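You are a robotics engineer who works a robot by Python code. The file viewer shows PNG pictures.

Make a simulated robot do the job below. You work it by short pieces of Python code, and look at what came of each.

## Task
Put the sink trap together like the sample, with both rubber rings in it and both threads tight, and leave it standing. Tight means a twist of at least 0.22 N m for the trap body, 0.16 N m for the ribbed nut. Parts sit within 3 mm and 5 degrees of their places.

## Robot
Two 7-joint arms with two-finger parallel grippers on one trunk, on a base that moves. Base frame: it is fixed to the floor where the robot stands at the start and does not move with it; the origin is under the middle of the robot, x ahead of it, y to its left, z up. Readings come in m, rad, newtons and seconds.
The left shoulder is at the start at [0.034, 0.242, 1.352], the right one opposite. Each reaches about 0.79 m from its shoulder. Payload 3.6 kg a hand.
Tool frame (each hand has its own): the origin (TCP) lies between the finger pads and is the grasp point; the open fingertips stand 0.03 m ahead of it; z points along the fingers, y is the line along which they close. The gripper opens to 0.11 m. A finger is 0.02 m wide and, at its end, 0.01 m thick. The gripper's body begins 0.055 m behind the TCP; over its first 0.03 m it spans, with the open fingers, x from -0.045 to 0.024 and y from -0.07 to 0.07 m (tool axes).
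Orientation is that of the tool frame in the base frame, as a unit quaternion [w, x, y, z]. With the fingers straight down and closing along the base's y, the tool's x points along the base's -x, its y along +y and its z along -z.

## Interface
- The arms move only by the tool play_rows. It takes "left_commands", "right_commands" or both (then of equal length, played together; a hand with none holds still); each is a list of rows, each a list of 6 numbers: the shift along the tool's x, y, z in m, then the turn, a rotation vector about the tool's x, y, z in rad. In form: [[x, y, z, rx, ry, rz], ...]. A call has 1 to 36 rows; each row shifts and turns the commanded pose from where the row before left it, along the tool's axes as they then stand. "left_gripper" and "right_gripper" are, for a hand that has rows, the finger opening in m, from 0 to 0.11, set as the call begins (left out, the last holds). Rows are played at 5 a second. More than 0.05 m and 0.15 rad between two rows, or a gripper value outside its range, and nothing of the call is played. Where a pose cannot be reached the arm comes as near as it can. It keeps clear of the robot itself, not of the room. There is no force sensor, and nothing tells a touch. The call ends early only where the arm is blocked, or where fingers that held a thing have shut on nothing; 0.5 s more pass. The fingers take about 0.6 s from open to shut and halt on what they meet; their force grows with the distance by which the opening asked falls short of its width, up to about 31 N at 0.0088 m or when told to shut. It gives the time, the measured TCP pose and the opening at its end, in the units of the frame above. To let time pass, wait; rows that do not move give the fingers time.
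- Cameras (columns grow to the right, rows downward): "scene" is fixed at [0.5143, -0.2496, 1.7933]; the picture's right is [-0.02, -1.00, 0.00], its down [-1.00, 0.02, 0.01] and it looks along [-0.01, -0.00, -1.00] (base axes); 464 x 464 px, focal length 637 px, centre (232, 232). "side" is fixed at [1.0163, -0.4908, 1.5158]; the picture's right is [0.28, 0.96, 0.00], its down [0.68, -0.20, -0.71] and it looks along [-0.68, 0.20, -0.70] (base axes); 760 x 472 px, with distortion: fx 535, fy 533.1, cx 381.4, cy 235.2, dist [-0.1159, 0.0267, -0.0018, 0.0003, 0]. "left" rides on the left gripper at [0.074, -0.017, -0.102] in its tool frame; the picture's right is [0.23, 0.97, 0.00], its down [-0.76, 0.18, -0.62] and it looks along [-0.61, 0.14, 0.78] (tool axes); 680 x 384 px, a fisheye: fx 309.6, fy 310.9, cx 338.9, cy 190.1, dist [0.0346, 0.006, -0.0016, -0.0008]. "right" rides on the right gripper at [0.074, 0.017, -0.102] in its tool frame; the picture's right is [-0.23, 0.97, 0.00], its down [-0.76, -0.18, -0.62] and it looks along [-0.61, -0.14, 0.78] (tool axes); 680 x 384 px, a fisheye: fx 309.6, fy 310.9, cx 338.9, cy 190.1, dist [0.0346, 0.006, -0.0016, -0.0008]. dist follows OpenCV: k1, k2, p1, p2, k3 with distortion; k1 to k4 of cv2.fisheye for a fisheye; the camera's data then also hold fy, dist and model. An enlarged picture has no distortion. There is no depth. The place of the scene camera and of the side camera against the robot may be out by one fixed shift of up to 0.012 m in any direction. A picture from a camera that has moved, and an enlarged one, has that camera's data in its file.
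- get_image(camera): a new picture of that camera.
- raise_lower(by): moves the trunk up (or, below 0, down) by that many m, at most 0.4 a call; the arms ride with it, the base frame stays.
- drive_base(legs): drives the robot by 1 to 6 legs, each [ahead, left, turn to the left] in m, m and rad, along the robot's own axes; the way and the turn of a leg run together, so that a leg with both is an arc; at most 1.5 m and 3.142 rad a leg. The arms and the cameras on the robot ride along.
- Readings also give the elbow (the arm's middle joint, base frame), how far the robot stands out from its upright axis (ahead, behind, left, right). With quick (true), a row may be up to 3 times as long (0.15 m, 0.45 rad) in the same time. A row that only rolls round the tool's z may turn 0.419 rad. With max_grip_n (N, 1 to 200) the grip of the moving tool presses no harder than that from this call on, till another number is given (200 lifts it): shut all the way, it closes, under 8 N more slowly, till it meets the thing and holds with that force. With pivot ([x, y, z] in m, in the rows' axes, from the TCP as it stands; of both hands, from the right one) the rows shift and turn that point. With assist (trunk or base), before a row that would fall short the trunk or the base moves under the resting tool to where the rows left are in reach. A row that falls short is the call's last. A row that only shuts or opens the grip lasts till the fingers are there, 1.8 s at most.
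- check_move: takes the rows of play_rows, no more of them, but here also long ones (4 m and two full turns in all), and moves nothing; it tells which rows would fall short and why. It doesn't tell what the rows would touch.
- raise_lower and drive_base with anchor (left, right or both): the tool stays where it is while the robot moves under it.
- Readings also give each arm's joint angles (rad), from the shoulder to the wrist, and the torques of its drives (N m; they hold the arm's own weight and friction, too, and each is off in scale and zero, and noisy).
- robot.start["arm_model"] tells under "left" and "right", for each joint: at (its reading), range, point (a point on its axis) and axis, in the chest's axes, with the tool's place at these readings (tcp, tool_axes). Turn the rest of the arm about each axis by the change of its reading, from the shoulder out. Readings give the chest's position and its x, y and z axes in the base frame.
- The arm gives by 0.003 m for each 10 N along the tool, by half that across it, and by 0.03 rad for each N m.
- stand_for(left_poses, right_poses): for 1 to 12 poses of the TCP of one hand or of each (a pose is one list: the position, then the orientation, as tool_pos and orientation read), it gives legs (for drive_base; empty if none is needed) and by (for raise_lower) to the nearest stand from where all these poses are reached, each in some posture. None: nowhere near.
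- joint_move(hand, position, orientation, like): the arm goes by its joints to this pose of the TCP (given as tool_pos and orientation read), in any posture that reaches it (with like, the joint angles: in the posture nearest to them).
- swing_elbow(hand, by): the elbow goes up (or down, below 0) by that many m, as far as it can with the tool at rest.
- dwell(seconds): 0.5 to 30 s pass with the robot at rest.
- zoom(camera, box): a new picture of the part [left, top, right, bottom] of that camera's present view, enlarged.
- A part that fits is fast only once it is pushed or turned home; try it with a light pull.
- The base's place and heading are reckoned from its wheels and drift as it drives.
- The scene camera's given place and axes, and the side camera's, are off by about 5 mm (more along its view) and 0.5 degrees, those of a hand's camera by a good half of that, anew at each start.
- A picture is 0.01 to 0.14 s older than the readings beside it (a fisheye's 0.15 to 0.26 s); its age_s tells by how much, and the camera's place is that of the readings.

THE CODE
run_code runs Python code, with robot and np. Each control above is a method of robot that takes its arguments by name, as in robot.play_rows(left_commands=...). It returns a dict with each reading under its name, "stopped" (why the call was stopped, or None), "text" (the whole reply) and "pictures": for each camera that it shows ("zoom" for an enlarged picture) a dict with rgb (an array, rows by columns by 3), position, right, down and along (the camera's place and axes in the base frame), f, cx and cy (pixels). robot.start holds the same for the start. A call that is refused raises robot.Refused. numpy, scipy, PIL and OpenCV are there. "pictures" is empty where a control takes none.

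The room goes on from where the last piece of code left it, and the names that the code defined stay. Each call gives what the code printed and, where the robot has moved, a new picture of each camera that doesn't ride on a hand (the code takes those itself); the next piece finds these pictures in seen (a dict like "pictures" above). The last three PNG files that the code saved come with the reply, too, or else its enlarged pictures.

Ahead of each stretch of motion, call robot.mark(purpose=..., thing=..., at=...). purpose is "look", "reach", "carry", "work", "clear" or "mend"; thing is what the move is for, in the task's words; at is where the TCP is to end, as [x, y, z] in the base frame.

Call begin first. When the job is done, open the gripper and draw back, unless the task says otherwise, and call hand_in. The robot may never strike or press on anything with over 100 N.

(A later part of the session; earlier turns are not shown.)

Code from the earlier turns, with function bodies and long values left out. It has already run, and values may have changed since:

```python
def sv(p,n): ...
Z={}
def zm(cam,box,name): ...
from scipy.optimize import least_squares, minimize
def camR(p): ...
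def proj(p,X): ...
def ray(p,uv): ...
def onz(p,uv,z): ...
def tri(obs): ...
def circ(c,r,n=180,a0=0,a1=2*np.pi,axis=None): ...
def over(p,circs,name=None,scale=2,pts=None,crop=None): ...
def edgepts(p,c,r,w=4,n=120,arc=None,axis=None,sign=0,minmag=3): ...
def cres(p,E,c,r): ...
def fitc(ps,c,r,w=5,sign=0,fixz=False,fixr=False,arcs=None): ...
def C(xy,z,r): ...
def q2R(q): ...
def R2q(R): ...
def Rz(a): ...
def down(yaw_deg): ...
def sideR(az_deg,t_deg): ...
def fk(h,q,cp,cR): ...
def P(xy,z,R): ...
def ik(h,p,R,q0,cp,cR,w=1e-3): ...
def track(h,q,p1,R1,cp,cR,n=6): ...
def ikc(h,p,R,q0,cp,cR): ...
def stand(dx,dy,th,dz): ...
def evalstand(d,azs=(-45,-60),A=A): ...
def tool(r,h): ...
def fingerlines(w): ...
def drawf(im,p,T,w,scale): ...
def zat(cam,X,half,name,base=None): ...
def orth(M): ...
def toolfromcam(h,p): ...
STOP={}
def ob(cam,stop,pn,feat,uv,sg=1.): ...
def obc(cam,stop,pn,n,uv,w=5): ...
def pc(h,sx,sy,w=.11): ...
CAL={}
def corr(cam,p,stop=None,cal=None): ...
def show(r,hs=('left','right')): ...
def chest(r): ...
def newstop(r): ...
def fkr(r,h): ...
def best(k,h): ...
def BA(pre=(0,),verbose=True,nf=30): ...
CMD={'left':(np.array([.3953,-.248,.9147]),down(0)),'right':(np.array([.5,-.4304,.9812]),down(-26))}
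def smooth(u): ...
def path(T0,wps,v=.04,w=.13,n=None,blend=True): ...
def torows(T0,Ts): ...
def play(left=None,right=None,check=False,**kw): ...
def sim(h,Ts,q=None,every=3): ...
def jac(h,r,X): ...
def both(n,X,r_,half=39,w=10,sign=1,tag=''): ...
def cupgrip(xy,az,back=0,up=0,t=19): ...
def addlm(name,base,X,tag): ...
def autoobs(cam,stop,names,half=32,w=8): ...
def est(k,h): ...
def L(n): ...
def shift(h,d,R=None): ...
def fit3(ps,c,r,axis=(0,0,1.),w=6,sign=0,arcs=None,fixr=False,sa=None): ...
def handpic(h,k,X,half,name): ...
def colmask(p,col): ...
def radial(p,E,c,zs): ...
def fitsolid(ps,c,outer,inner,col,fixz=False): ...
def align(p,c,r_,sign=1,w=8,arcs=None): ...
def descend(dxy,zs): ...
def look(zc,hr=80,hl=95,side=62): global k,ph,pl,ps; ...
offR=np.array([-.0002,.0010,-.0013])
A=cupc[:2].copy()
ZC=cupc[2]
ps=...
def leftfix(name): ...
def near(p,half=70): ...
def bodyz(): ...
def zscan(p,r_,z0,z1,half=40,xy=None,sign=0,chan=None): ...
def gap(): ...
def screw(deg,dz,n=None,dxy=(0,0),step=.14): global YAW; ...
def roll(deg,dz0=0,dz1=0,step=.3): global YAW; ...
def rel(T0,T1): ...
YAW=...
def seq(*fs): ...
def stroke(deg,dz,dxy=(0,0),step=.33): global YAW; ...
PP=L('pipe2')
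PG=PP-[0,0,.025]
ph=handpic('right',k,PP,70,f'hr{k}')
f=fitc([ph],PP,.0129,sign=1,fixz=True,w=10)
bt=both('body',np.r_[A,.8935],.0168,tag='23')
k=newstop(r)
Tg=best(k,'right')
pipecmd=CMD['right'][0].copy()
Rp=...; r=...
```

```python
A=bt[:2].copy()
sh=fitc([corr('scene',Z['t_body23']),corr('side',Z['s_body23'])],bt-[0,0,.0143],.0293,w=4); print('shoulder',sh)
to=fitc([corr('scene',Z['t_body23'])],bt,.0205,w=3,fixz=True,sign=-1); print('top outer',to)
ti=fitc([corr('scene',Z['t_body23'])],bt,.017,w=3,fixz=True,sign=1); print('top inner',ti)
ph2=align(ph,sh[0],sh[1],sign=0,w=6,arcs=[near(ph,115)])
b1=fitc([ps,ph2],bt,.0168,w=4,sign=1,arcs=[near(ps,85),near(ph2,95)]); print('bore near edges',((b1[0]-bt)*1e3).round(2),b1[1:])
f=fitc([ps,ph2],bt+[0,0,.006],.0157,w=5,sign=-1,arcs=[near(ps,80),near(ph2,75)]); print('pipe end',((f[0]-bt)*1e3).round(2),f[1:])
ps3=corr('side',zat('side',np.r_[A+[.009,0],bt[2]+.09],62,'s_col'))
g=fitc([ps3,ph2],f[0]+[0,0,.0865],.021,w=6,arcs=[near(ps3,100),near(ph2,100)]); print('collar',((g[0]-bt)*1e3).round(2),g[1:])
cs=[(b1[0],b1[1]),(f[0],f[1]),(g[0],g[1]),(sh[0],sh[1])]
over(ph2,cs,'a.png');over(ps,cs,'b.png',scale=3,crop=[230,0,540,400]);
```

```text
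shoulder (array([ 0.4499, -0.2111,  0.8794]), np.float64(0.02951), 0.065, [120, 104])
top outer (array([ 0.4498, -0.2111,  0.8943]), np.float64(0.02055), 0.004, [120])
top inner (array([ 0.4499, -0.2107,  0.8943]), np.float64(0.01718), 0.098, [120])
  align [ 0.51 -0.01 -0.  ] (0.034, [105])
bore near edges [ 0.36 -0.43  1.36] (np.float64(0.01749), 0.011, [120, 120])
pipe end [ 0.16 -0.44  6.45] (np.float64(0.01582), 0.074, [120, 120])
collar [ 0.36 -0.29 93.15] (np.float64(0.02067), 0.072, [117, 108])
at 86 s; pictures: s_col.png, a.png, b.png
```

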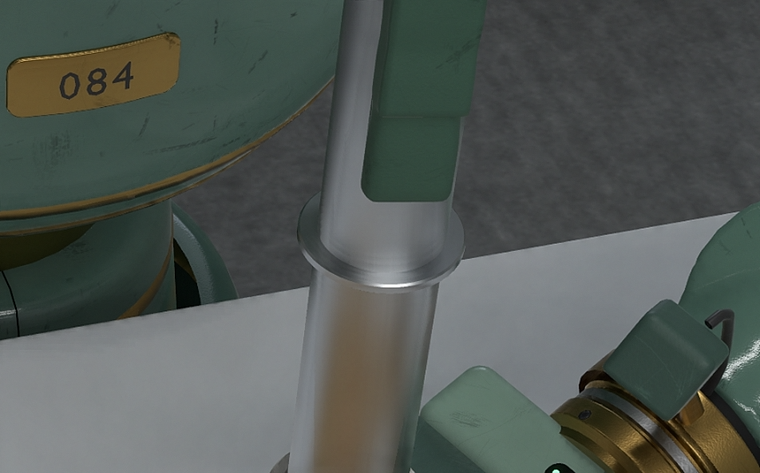

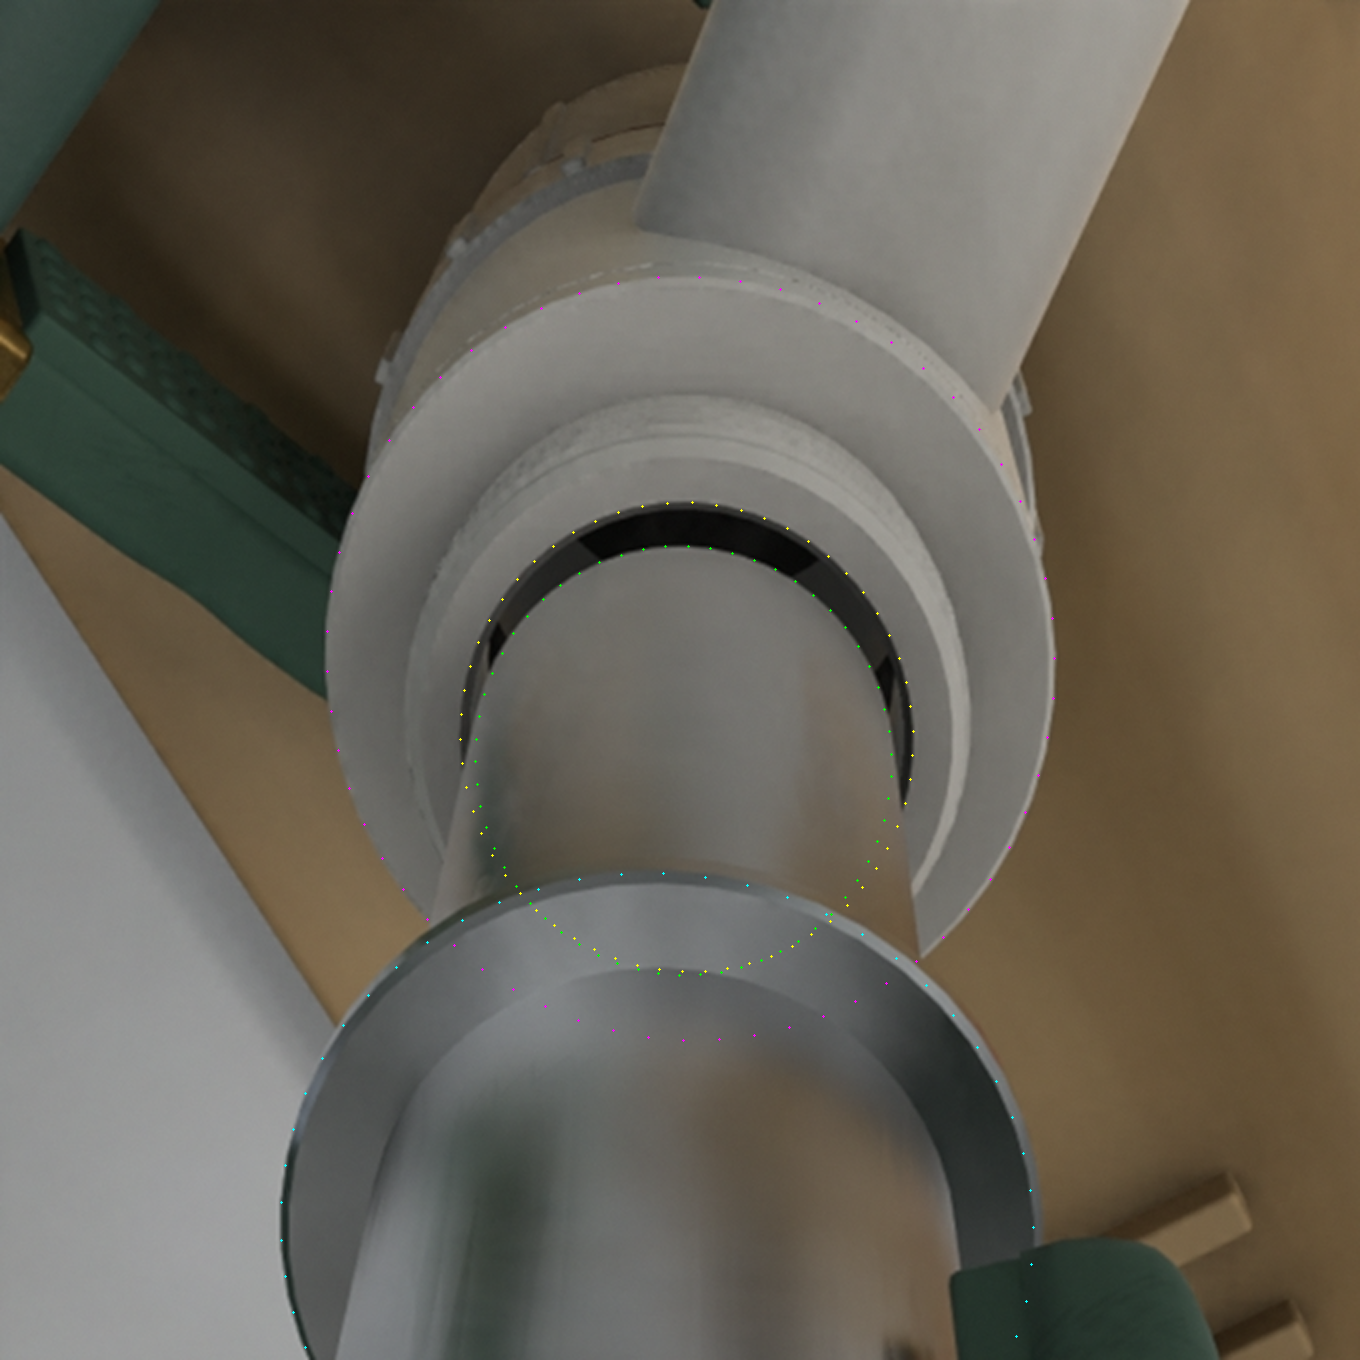

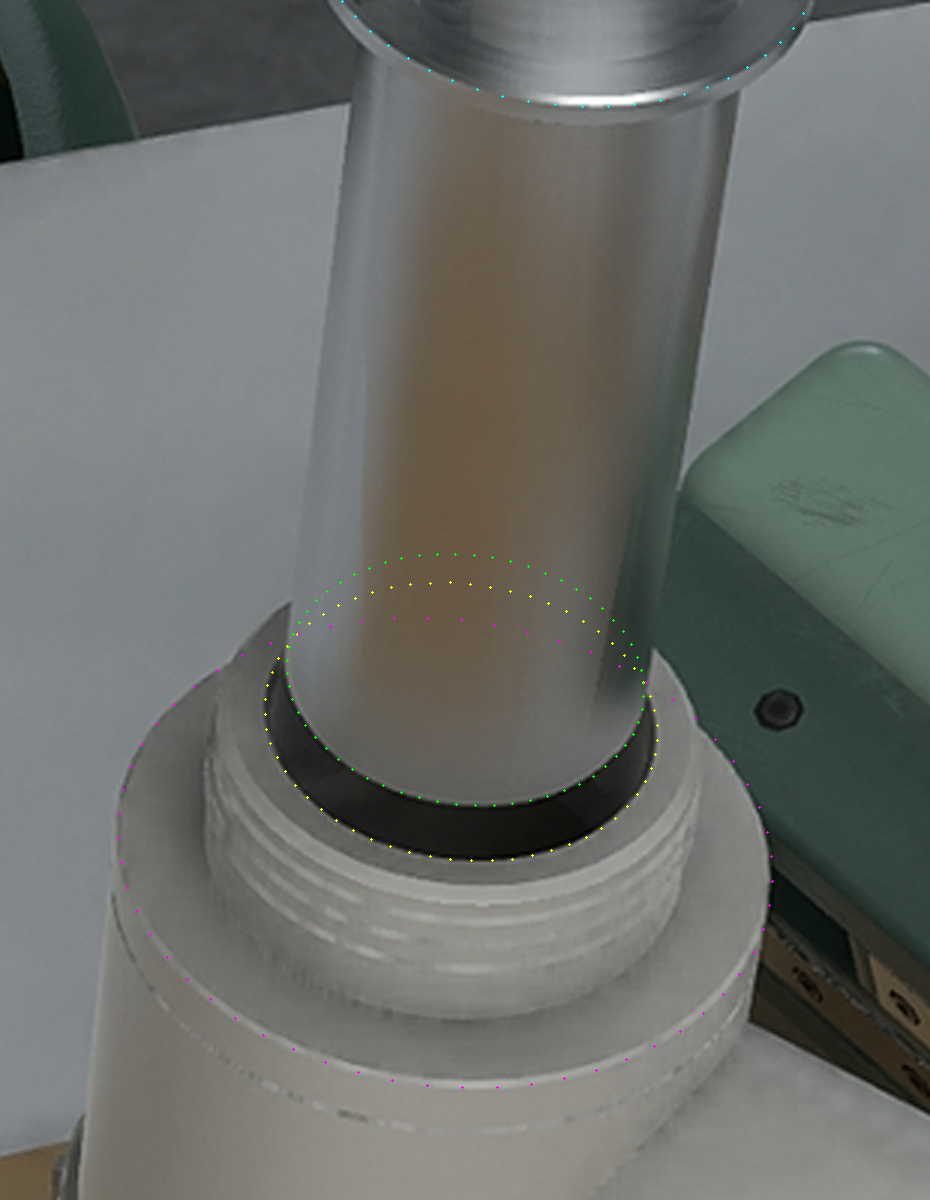

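```python
A=np.array([.4499,-.2111]); ZT=.8950
r=play(right=descend([.0002,0],[.002,.005,.008,.012,.018]))
e=(fkr(r,'right')[0][2]+tool(r,'right')[0][2])/2-CMD['right'][0][2]
if e<.0005 and not r['stopped']:
    r=play(right=descend([0,0],[.008,.020,.034,.048,.059,.066,.0695,.0712]))
k=newstop(r); ps=corr('side',zat('side',np.r_[A+[.009,0],ZT+.01],62,f'fs{k}_right')); ph=handpic('right',k,np.r_[A,ZT],75,f'hr{k}')
g=fitc([ps],np.r_[A,ZT+.003],.0207,w=5,fixz=True,arcs=[near(ps,100)]); print(g)
```

```text
t 87.3 rows 5 stopped None
  right [ 0.4522 -0.2106  1.0308] err mm [ 2.3  1.1 -1.6] fk [ 0.4  1.4 -1. ] rot [-0.001  0.004 -0.002] w 0.0306 
     q [2.086, 0.274, -1.637, 1.89, -1.831, 1.808, -0.281] tq [12.48, 1.36, 8.13, -1.69, 0.0, 0.1, 0.05] el [0.4283, -0.4977, 1.2335]
t 89.4 rows 8 stopped None
  right [ 0.4509 -0.2118  0.9602] err mm [ 1.  -0.1 -1. ] fk [-0.5  1.7 -0.9] rot [ 0.     0.003 -0.002] w 0.0306 
     q [1.955, 0.265, -1.726, 1.93, -1.943, 1.691, -0.185] tq [12.32, 1.08, 7.99, -0.53, -0.11, 0.01, 0.12] el [0.4429, -0.5006, 1.1933]
stop 26 left [ 0.4449 -0.1936  0.7921] read-cam mm [-1.7 -1.7 -0.5] z axis [ 0.3124 -0.8915 -0.3282]
stop 26 right [ 0.4506 -0.2122  0.961 ] read-cam mm [ 0.3  0.4 -0.8] z axis [-0.0033 -0.0001 -1.    ]
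(array([ 0.4517, -0.2113,  0.898 ]), np.float64(0.02073), 0.051, [120])
at 89 s; pictures: scene, side, fs26_right.png, hr26.png
```

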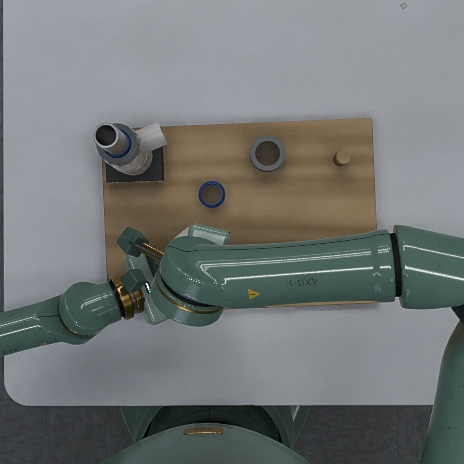

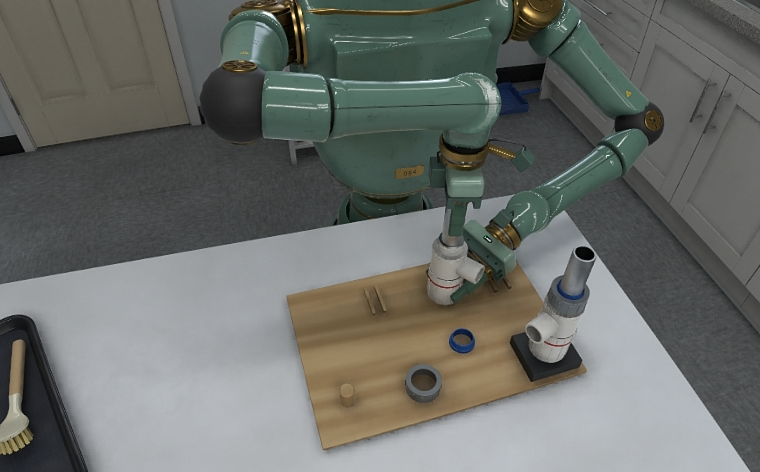

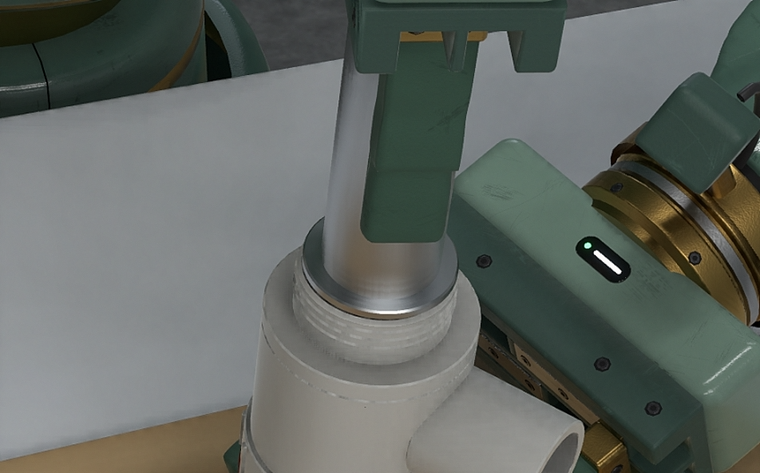

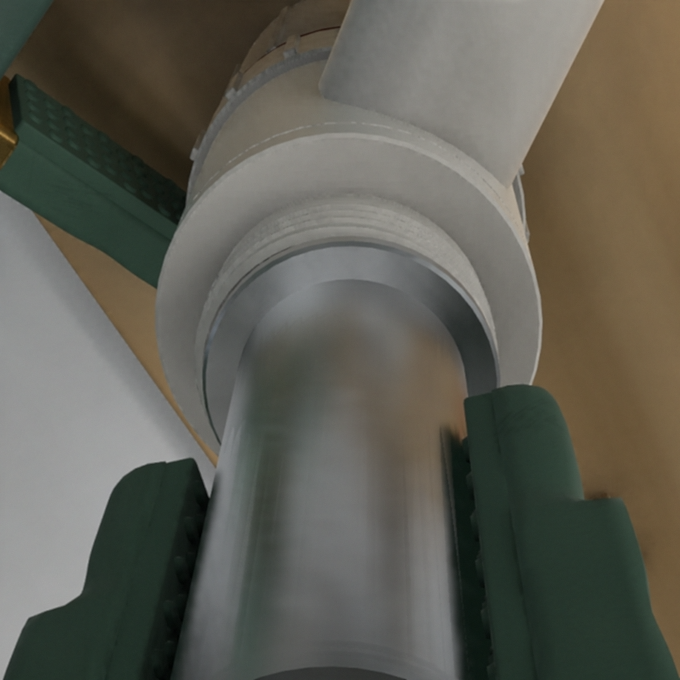

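```python
robot.mark(purpose='work',thing='pipe',at=[float(A[0]),float(A[1]),.959])
r=play(right=descend([0,0],[.0013,.0025]))
robot.mark(purpose='clear',thing='pipe',at=[float(A[0]),float(A[1]),1.03])
r=play(right=[CMD['right']],right_gripper=0.056,max_grip_n=200)
BL=L('blue2'); BLG=np.r_[BL[:2],.7605+.0065+.03]
robot.mark(purpose='reach',thing='blue rubber ring',at=[float(v) for v in BLG])
Ac=CMD['right'][0][:2]; Bc=BL[:2]-offR[:2]
Rp=path(CMD['right'],[(np.r_[Ac,1.028],down(-100)),(np.r_[Ac*.5+Bc*.5,1.04],down(-75)),(np.r_[Bc,.985],down(-48)),(np.r_[Bc,.92],down(-40)),(np.r_[Bc,.825],down(-40))],v=.028); YAW=-40
for T in Rp: print(T[0])
print(play(right=Rp,check=True)['text'])
if r['right_gripper_width']>.05:
    r=play(right=Rp); k=newstop(r)
    ph=handpic('right',k,BL,60,f'hr{k}')
    BLO=[(0.0003,.0217),(.004,.0217),(.0153,.0181)];BLI=[(0,.0166),(.0153,.0165)]
    f=fitsolid([ph],BL-[0,0,.0153],BLO,BLI,'blue',fixz=True); print(f,'blue - tool',((f[0]-STOP[k]['right'][0])*1e3).round(1), ((BL-best(k,'right')[0])*1e3).round(1))
    ptop=both('pipe',np.r_[A,.984],.0129,tag='27')
```

```text
t 90.2 rows 2 stopped None
  right [ 0.4502 -0.2118  0.9593] err mm [ 0.3 -0.1  0.6] fk [-0.6  1.8  0.8] rot [-0.002 -0.001  0.001] w 0.0306 
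     q [1.955, 0.264, -1.728, 1.934, -1.95, 1.689, -0.178] tq [11.69, -0.27, 6.89, -0.1, 0.1, 0.05, 0.13] el [0.4405, -0.4987, 1.1919]
t 90.8 rows 1 stopped None
  right [ 0.4499 -0.2116  0.9579] err mm [ 0.   0.1 -0.8] fk [-1.5  1.8 -1.6] rot [-0.002 -0.001  0.001] w 0.0557 
     q [1.951, 0.262, -1.731, 1.934, -1.951, 1.688, -0.176] tq [12.16, 1.1, 8.16, -0.42, -0.07, 0.03, 0.1] el [0.44, -0.4958, 1.1952]
[ 0.4499 -0.2117  0.9708]
[ 0.4499 -0.2117  0.9938]
[ 0.4499 -0.2117  1.0202]
[ 0.4512 -0.2118  1.0303]
[ 0.4637 -0.2129  1.0353]
[ 0.4834 -0.2145  1.0386]
[ 0.5026 -0.2161  1.04  ]
[ 0.5196 -0.2175  1.0358]
[ 0.5385 -0.219   1.0226]
[ 0.5539 -0.2203  1.0042]
[ 0.56   -0.2208  0.9845]
[ 0.56   -0.2208  0.9603]
[ 0.56   -0.2208  0.9316]
[ 0.56   -0.2208  0.9046]
[ 0.56   -0.2208  0.8781]
[ 0.56   -0.2208  0.8515]
[ 0.56   -0.2208  0.8338]
[ 0.56   -0.2208  0.825 ]
every row is in reach
t 94.8 rows 18 stopped None
  right [ 0.56   -0.22    0.8225] err mm [ 0.   0.8 -2.5] fk [-0.9  2.8 -1.4] rot [0.003 0.001 0.   ] w 0.0557 
     q [1.738, 0.157, -1.948, 1.417, -1.936, 1.405, -1.587] tq [14.83, 0.02, 7.59, 0.15, -0.08, 0.01, 0.12] el [0.4505, -0.4647, 1.1213]
stop 27 left [ 0.4448 -0.1936  0.792 ] read-cam mm [-1.6 -1.7 -0.4] z axis [ 0.3123 -0.8914 -0.3284]
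stop 27 right [ 0.5595 -0.2188  0.8255] read-cam mm [ 0.5 -1.2 -3. ] z axis [-0.0013  0.0017 -1.    ]
(array([ 0.5587, -0.2196,  0.7605]), array([0.04, 0.23]), 0.024) blue - tool [ -0.8  -0.8 -65. ] [  0.3  -0.9 -48.1]
pipe (array([ 0.4509, -0.2111,  0.9839]), np.float64(0.01291), 0.05, [75, 120])
at 95 s; pictures: scene, side, hr27.png, s_pipe27.png, t_pipe27.png
```

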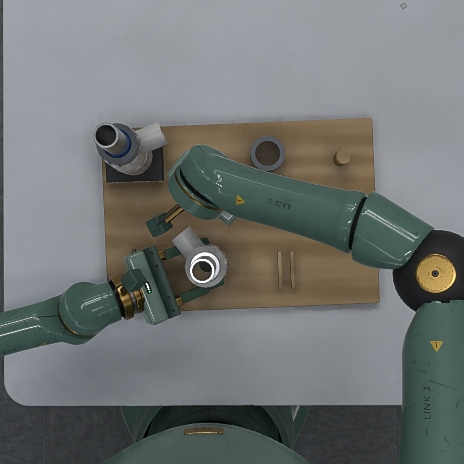

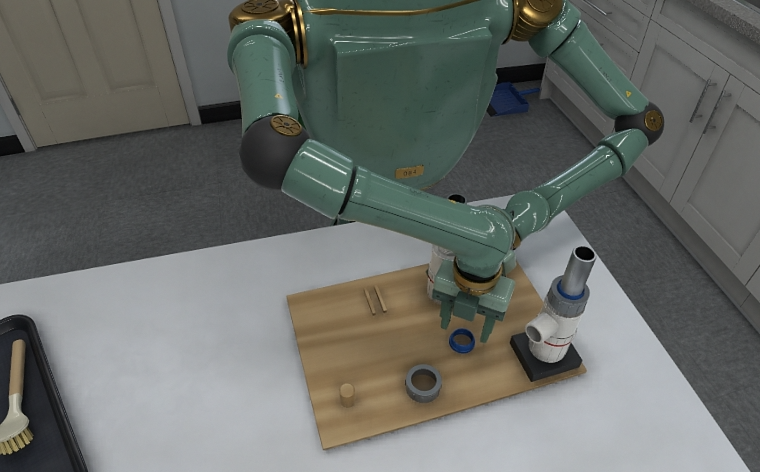

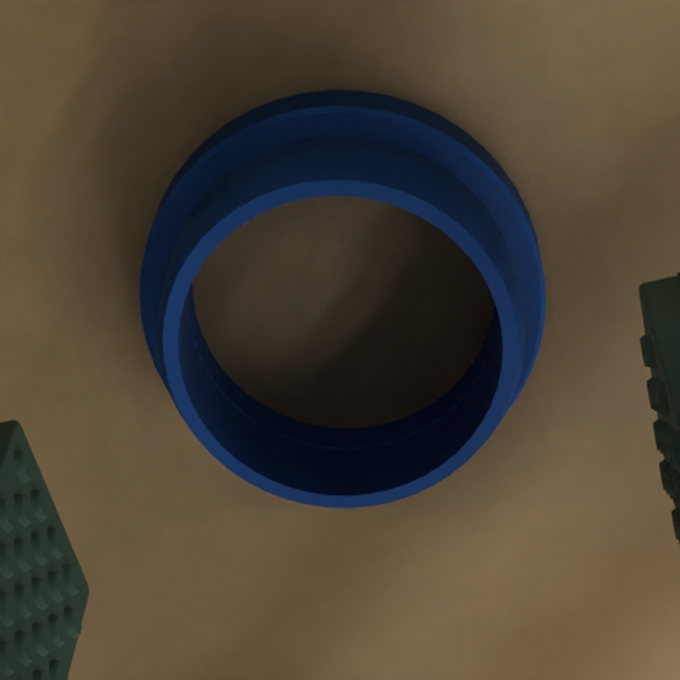

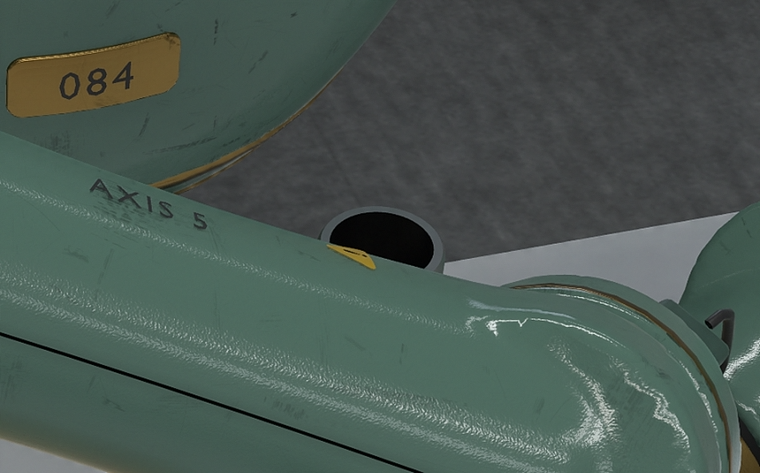

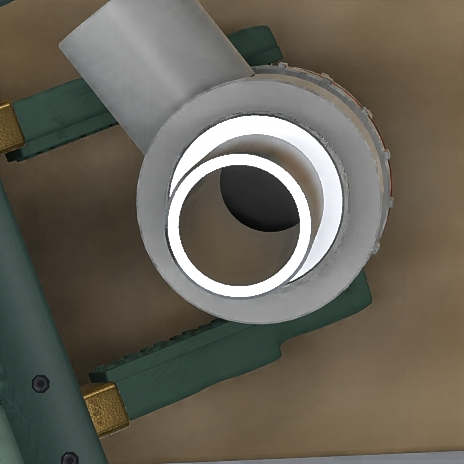

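```python
def intool(pn,kk,h='right'):
    p=corr('side',Z[pn]); t,R=est(kk,h) if (kk,h) in CAL else best(kk,h); q=dict(p); q['position']=R.T@(p['position']-t); q['right'],q['down'],q['along']=camR(p)@R; return q
print('rail corner',tri([(intool('fs1_right',1),(1209/2,211/2)),(intool('fs2_right',2),(1202/2,369/2)),(intool('fs7_right',7),(1189/2,347/2)),(intool('fs26_right',26),(355,72))]))
print('rail other corner',tri([(intool('fs14_right',14),(474,160)),(intool('fs15_right',15),(419,79))]))
print('block corner',tri([(intool('fs1_right',1),(745/2,245/2)),(intool('fs2_right',2),(775/2,436/2)),(intool('fs7_right',7),(855/2,418/2))]))
print('dot',tri([(intool('fs1_right',1),(665/2,249/2)),(intool('fs2_right',2),(699/2,434/2)),(intool('fs7_right',7),(784/2,414/2))]))
c=f[0]
over(ph,[(c+[0,0,.0153],.018),(c+[0,0,.0045],.019),(c+[0,0,.0045],.0215)],'a.png');
```

```text
rail corner (array([-0.0222,  0.0552, -0.0551]), array([0.0003, 0.0004, 0.0002, 0.0001]))
rail other corner (array([0.0119, 0.006 , 0.0072]), array([0.0145, 0.0145]))
block corner (array([-0.0433,  0.0156, -0.0593]), array([0.0003, 0.0003, 0.0004]))
dot (array([-0.0427,  0.0072, -0.0575]), array([0.0001, 0.0003, 0.0001]))
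at 95 s; pictures: a.png
```

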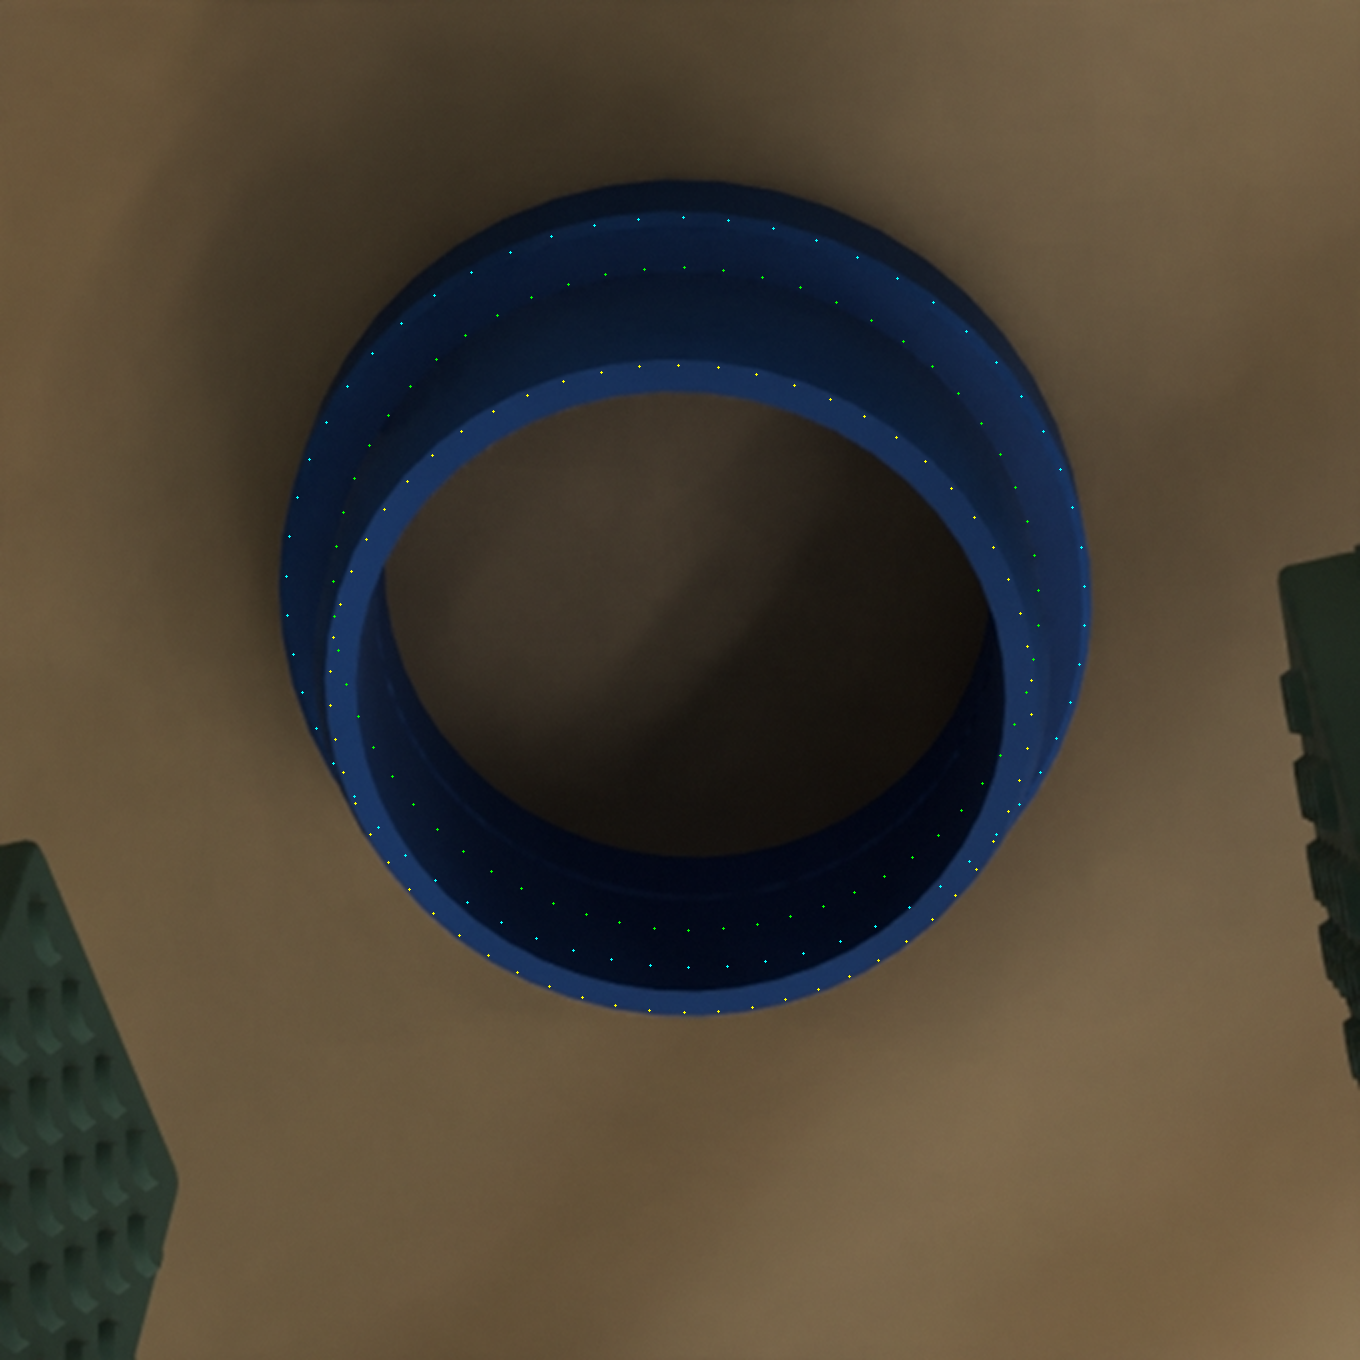

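```python
r=play(right=path(CMD['right'],[shift('right',[-.0009,-.0004,-.0272])],n=4))
r=play(right=[CMD['right']],right_gripper=0.025,max_grip_n=12)
k=newstop(r); bluecmd=CMD['right'][0].copy()
ph0=handpic('right',k,BL,60,f'hr{k}')
if .033<r['right_gripper_width']<.0405:
    robot.mark(purpose='carry',thing='blue rubber ring',at=[float(A[0]),float(A[1]),.934])
    zt=bluecmd[2]+(ptop[2]-.7605)+.005; Bc=bluecmd[:2]; Ac=ptop[:2]-offR[:2]
    Rp=path(CMD['right'],[(np.r_[Bc,.92],down(-40)),(np.r_[Bc,.99],down(-52)),(np.r_[Ac*.4+Bc*.6,zt+.014],down(-78)),(np.r_[Ac*.9+Bc*.1,zt+.012],down(-98)),(np.r_[Ac,zt],down(-100))],v=.028); YAW=-100
    for T in Rp: print(T[0])
    print(play(right=Rp,check=True)['text'])
    r=play(right=Rp); k=newstop(r)
    ps=corr('side',zat('side',ptop+[.009,0,.005],62,f'fs{k}_right')); ph=handpic('right',k,ptop+[0,0,.008],60,f'hr{k}')
```

```text
t 96.1 rows 4 stopped None
  right [ 0.5589 -0.2227  0.796 ] err mm [-0.2 -1.5 -1.8] fk [-1.2  0.7 -1.7] rot [0.003 0.001 0.   ] w 0.0557 
     q [1.684, 0.148, -1.967, 1.382, -1.957, 1.363, -1.58] tq [14.67, -0.91, 7.38, -0.23, -0.07, -0.01, 0.12] el [0.4491, -0.4621, 1.102]
t 97.4 rows 1 stopped None
  right [ 0.5603 -0.2203  0.7971] err mm [ 1.2  0.9 -0.7] fk [-1.   1.6 -0.8] rot [ 0.001  0.004 -0.002] w 0.0372 
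     q [1.686, 0.145, -1.967, 1.379, -1.953, 1.365, -1.583] tq [15.05, -1.0, 7.48, -0.21, 0.07, 0.19, 0.05] el [0.4479, -0.4619, 1.1033]
stop 28 left [ 0.4449 -0.1936  0.7919] read-cam mm [-1.7 -1.7 -0.3] z axis [ 0.3122 -0.8914 -0.3284]
stop 28 right [ 0.5604 -0.2211  0.7974] read-cam mm [-0.1  0.8 -0.3] z axis [-0.0033 -0.0001 -1.    ]
[ 0.5591 -0.2212  0.8069]
[ 0.5591 -0.2212  0.825 ]
[ 0.5591 -0.2212  0.8523]
[ 0.5591 -0.2212  0.8795]
[ 0.5591 -0.2212  0.9067]
[ 0.5591 -0.2212  0.9347]
[ 0.5591 -0.2212  0.9643]
[ 0.5591 -0.2212  0.9889]
[ 0.5545 -0.2208  1.0082]
[ 0.5421 -0.2198  1.0259]
[ 0.5261 -0.2184  1.0377]
[ 0.5101 -0.2171  1.0402]
[ 0.4907 -0.2154  1.0398]
[ 0.4698 -0.2137  1.0388]
[ 0.4571 -0.2126  1.0347]
[ 0.4511 -0.2121  1.0262]
every row is in reach
t 101.1 rows 16 stopped None
  right [ 0.4513 -0.2121  1.0224] err mm [ 0.2 -0.  -3.8] fk [ 0.  -1.4 -1.4] rot [-0.001  0.004  0.003] w 0.0368 
     q [2.082, 0.274, -1.66, 1.897, -1.827, 1.777, -0.356] tq [12.07, 0.56, 7.6, -1.41, -0.09, -0.03, 0.13] el [0.4298, -0.5037, 1.2364]
stop 29 left [ 0.4448 -0.1936  0.7919] read-cam mm [-1.6 -1.7 -0.3] z axis [ 0.3124 -0.8914 -0.3284]
stop 29 right [ 0.4518 -0.2113  1.0253] read-cam mm [-0.5 -0.8 -2.9] z axis [-0.0023 -0.0008 -1.    ]
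at 101 s; pictures: scene, side, hr28.png, fs29_right.png, hr29.png
```

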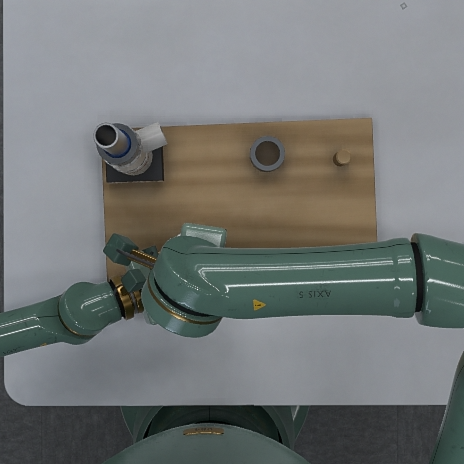

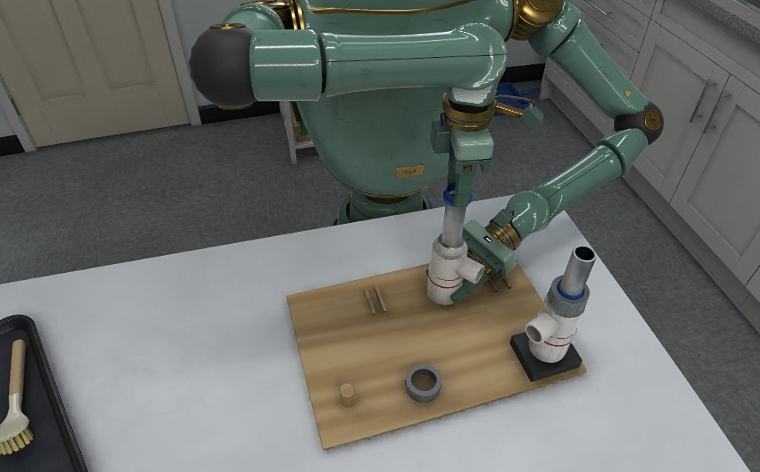

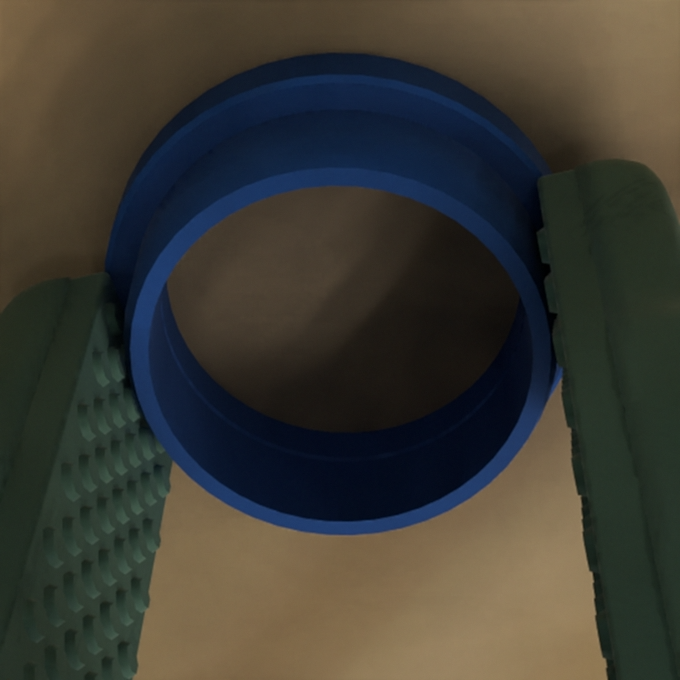

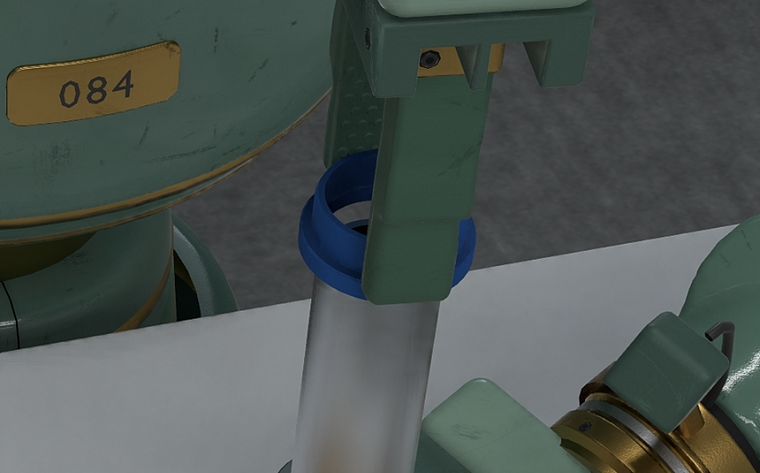

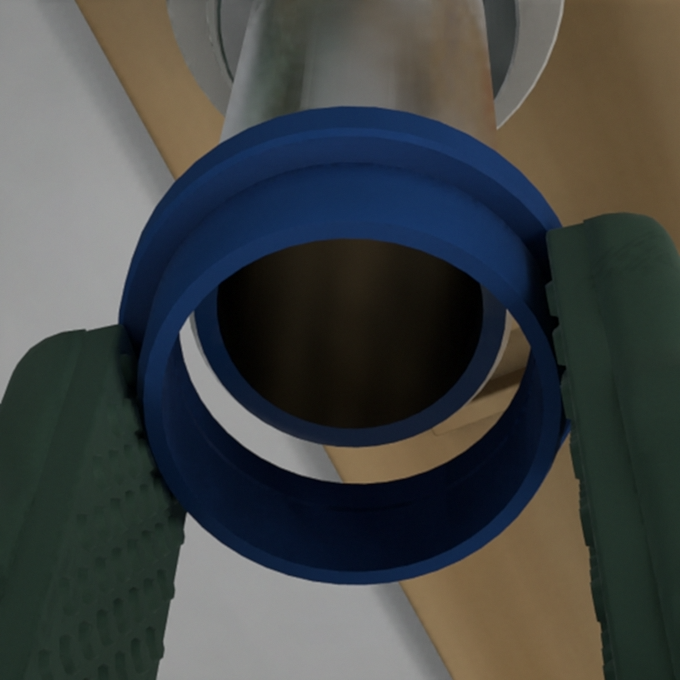

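```python
def far(p,half=70):
    a=np.arctan2(*(p['position'][:2]-A)[::-1])+np.pi; return (a-np.radians(half),a+np.radians(half))
def arc(p,a0,a1):
    a=np.arctan2(*(p['position'][:2]-A)[::-1]); return (a+np.radians(a0),a+np.radians(a1))
def fitparts(items,c,w=7,tilt=False):
    c=np.array(c,float); ax=np.array([0,0,1.])
    for ww in(w,w*.5,2.5):
        Es=[edgepts(p,c+ax*dz,r_,ww,arc=ar,sign=sg,n=50,axis=ax,minmag=1.5) for p,dz,r_,ar,sg in items]
        def f(x):
            n=np.r_[x[3:5],1.]; o=[]
            for (p,dz,r_,ar,sg),E in zip(items,Es):
                if not len(E): continue
                cc=x[:3]+n*dz; d=ray(p,E); t=((cc-p['position'])@n)/(d@n); X=p['position']+d*t[:,None]; o.append((np.linalg.norm(X-cc,axis=1)-r_)*1e3)
            f.o=o
            return np.concatenate(o+[np.tile(x[3:5]*(0 if tilt else 1e3),100)])
        s=least_squares(f,np.r_[c,ax[:2]],loss='soft_l1',f_scale=.2,x_scale=[1e-3]*3+[.02]*2); c=s.x[:3]; ax=np.r_[s.x[3:5],1]
    f(s.x); return c,ax,[(len(o),round(float(np.median(o)),2)) for o in f.o]
ph2=align(ph,ptop,.0129,sign=0,w=7,arcs=[far(ph,95)])
print('pipe r check',fitc([ph2],ptop,.0129,w=3,fixz=True,arcs=[far(ph,95)]))
Tc=STOP[k]['right']; X=Tc[0]+Tc[1]@[0,0,.0362]+(ph2['position']-ph['position'])
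ih=[(ph2,.0003,.0218,near(ph2,65),0),(ph2,0,.0167,far(ph2,70),0),(ph2,.0153,.0166,near(ph2,50),0),(ph2,.0153,.0182,far(ph2,45),0)]
isd=[(ps,.0003,.0218,arc(ps,-80,-20),0),(ps,.0003,.0218,arc(ps,55,85),0),(ps,.004,.0218,arc(ps,-120,-95),0),(ps,.004,.0218,arc(ps,92,110),0),(ps,.0153,.0182,arc(ps,-170,-110),0)]
for it,tl in((ih,False),(ih+isd,True),(ih+isd,False)):
    f=fitparts(it,X,tilt=tl); print(((f[0]-ptop)*1e3).round(2),f[1:])
c=f[0]; cs=[(c,.0218),(c,.0167),(c+[0,0,.0153],.0182),(ptop,.0129),(ptop-[0,0,.03],.016)]
over(ph2,cs,'a.png');over(ps,cs,'b.png',scale=4,crop=[270,120,510,400]);
```

```text
align [ 0.09 -0.18 -0.  ] (0.001, [120])
pipe r check (array([ 0.4509, -0.211 ,  0.9839]), np.float64(0.01295), 0.001, [120])
[1.13 0.72 5.92] (array([0., 0., 1.]), [(46, 0.01), (50, 0.09), (50, 0.03), (50, -0.04)])
[0.85 0.33 5.25] (array([ 0.0243, -0.0027,  1.    ]), [(46, 0.12), (50, -0.0), (50, -0.03), (50, -0.0), (50, 0.08), (50, -0.01), (50, 0.06), (50, 0.08), (47, -0.06)])
[0.9  0.33 5.24] (array([0., 0., 1.]), [(46, 0.15), (50, 0.09), (50, 0.13), (50, 0.01), (50, 0.19), (50, 0.1), (50, 0.16), (50, 0.06), (47, 0.08)])
at 101 s; pictures: a.png, b.png
```

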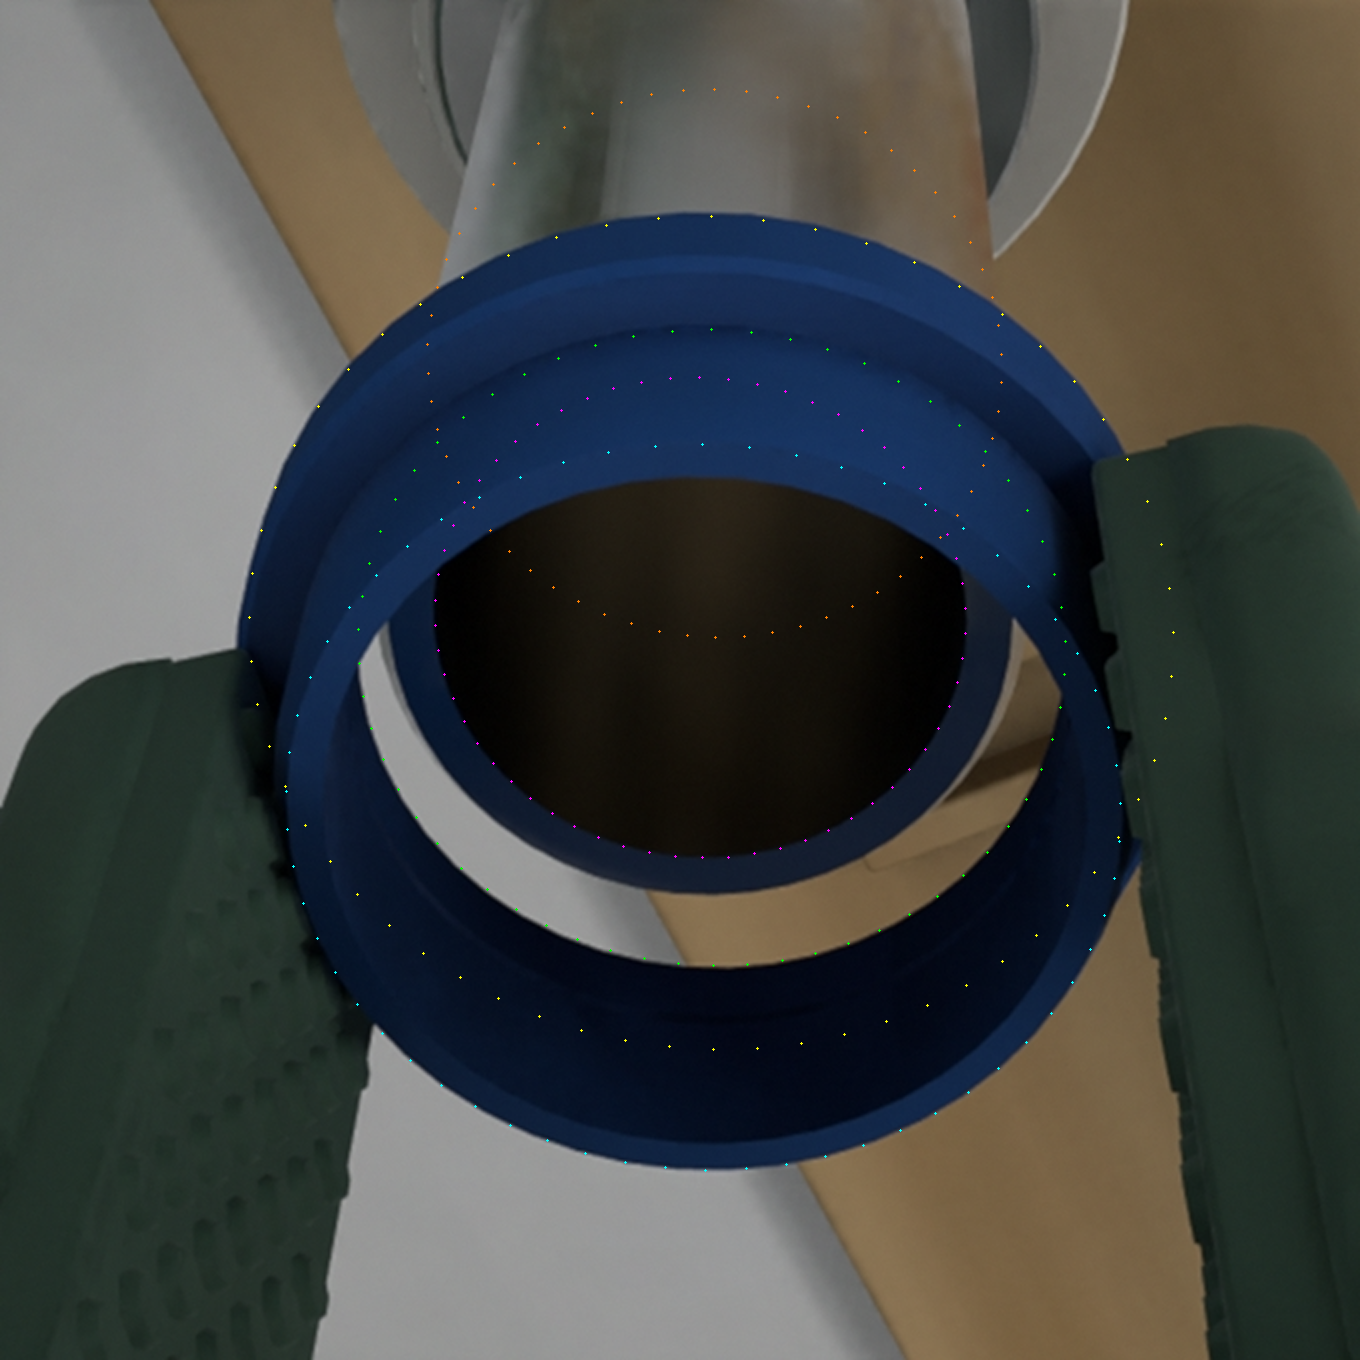

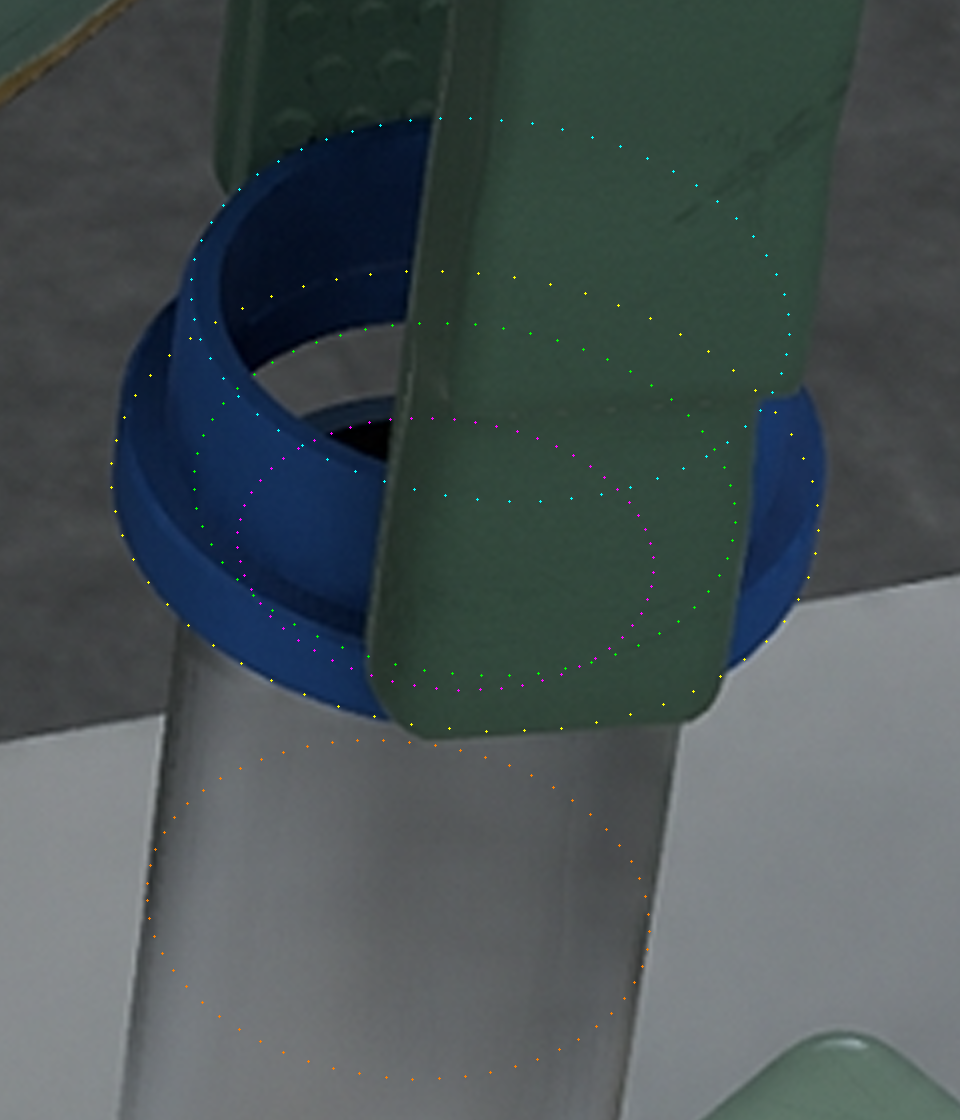

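```python
r=play(right=descend([-.0009,-.0004],[.001,.003,.0055,.0085,.012,.017]))
e=(fkr(r,'right')[0][2]+tool(r,'right')[0][2])/2-CMD['right'][0][2]
if e<.0005 and not r['stopped'] and abs(r['right_gripper_width']-.0368)<.001:
    r=play(right=descend([-.0003,0],[.008,.020,.034,.048,.060,.068,.072,.0745]))
k=newstop(r); ps=corr('side',zat('side',np.r_[A+[.009,0],ZT+.01],62,f'fs{k}_right')); ph=handpic('right',k,np.r_[A,ZT+.005],75,f'hr{k}')
isd=[(ps,.0003,.0218,arc(ps,-80,-20),0),(ps,.0003,.0218,arc(ps,55,85),0),(ph,.0003,.0218,near(ph,65),0)]
f=fitparts(isd,np.r_[A,ZT+.003]); print(((f[0]-np.r_[A,ZT])*1e3).round(2),f[1:])
```

```text
t 102.5 rows 6 stopped None
  right [ 0.4512 -0.2115  1.0073] err mm [ 1.   1.  -1.9] fk [ 0.5 -0.7 -0.4] rot [-0.003  0.003  0.003] w 0.0368 
     q [2.053, 0.272, -1.679, 1.911, -1.852, 1.749, -0.333] tq [12.49, 0.85, 8.1, -0.85, -0.06, 0.03, 0.12] el [0.4334, -0.4992, 1.2235]
t 104.5 rows 8 stopped None
  right [ 0.449  -0.2122  0.9342] err mm [-0.9  0.3 -0.5] fk [-0.2 -1.1  0.4] rot [ 0.001 -0.002  0.003] w 0.0368 
     q [1.918, 0.258, -1.777, 1.934, -1.976, 1.632, -0.237] tq [10.92, -0.45, 6.51, 0.04, 0.08, -0.07, 0.12] el [0.4426, -0.4967, 1.1807]
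stop 30 left [ 0.4448 -0.1935  0.7919] read-cam mm [-1.6 -1.8 -0.4] z axis [ 0.3125 -0.8915 -0.3279]
stop 30 right [ 0.4514 -0.2122  0.9358] read-cam mm [-2.4  0.  -1.6] z axis [ 0.0016 -0.001  -1.    ]
[ 0.8  -0.04  4.22] (array([0., 0., 1.]), [(50, -0.08), (50, -0.06), (43, 0.17)])
at 105 s; pictures: scene, side, fs30_right.png, hr30.png
```

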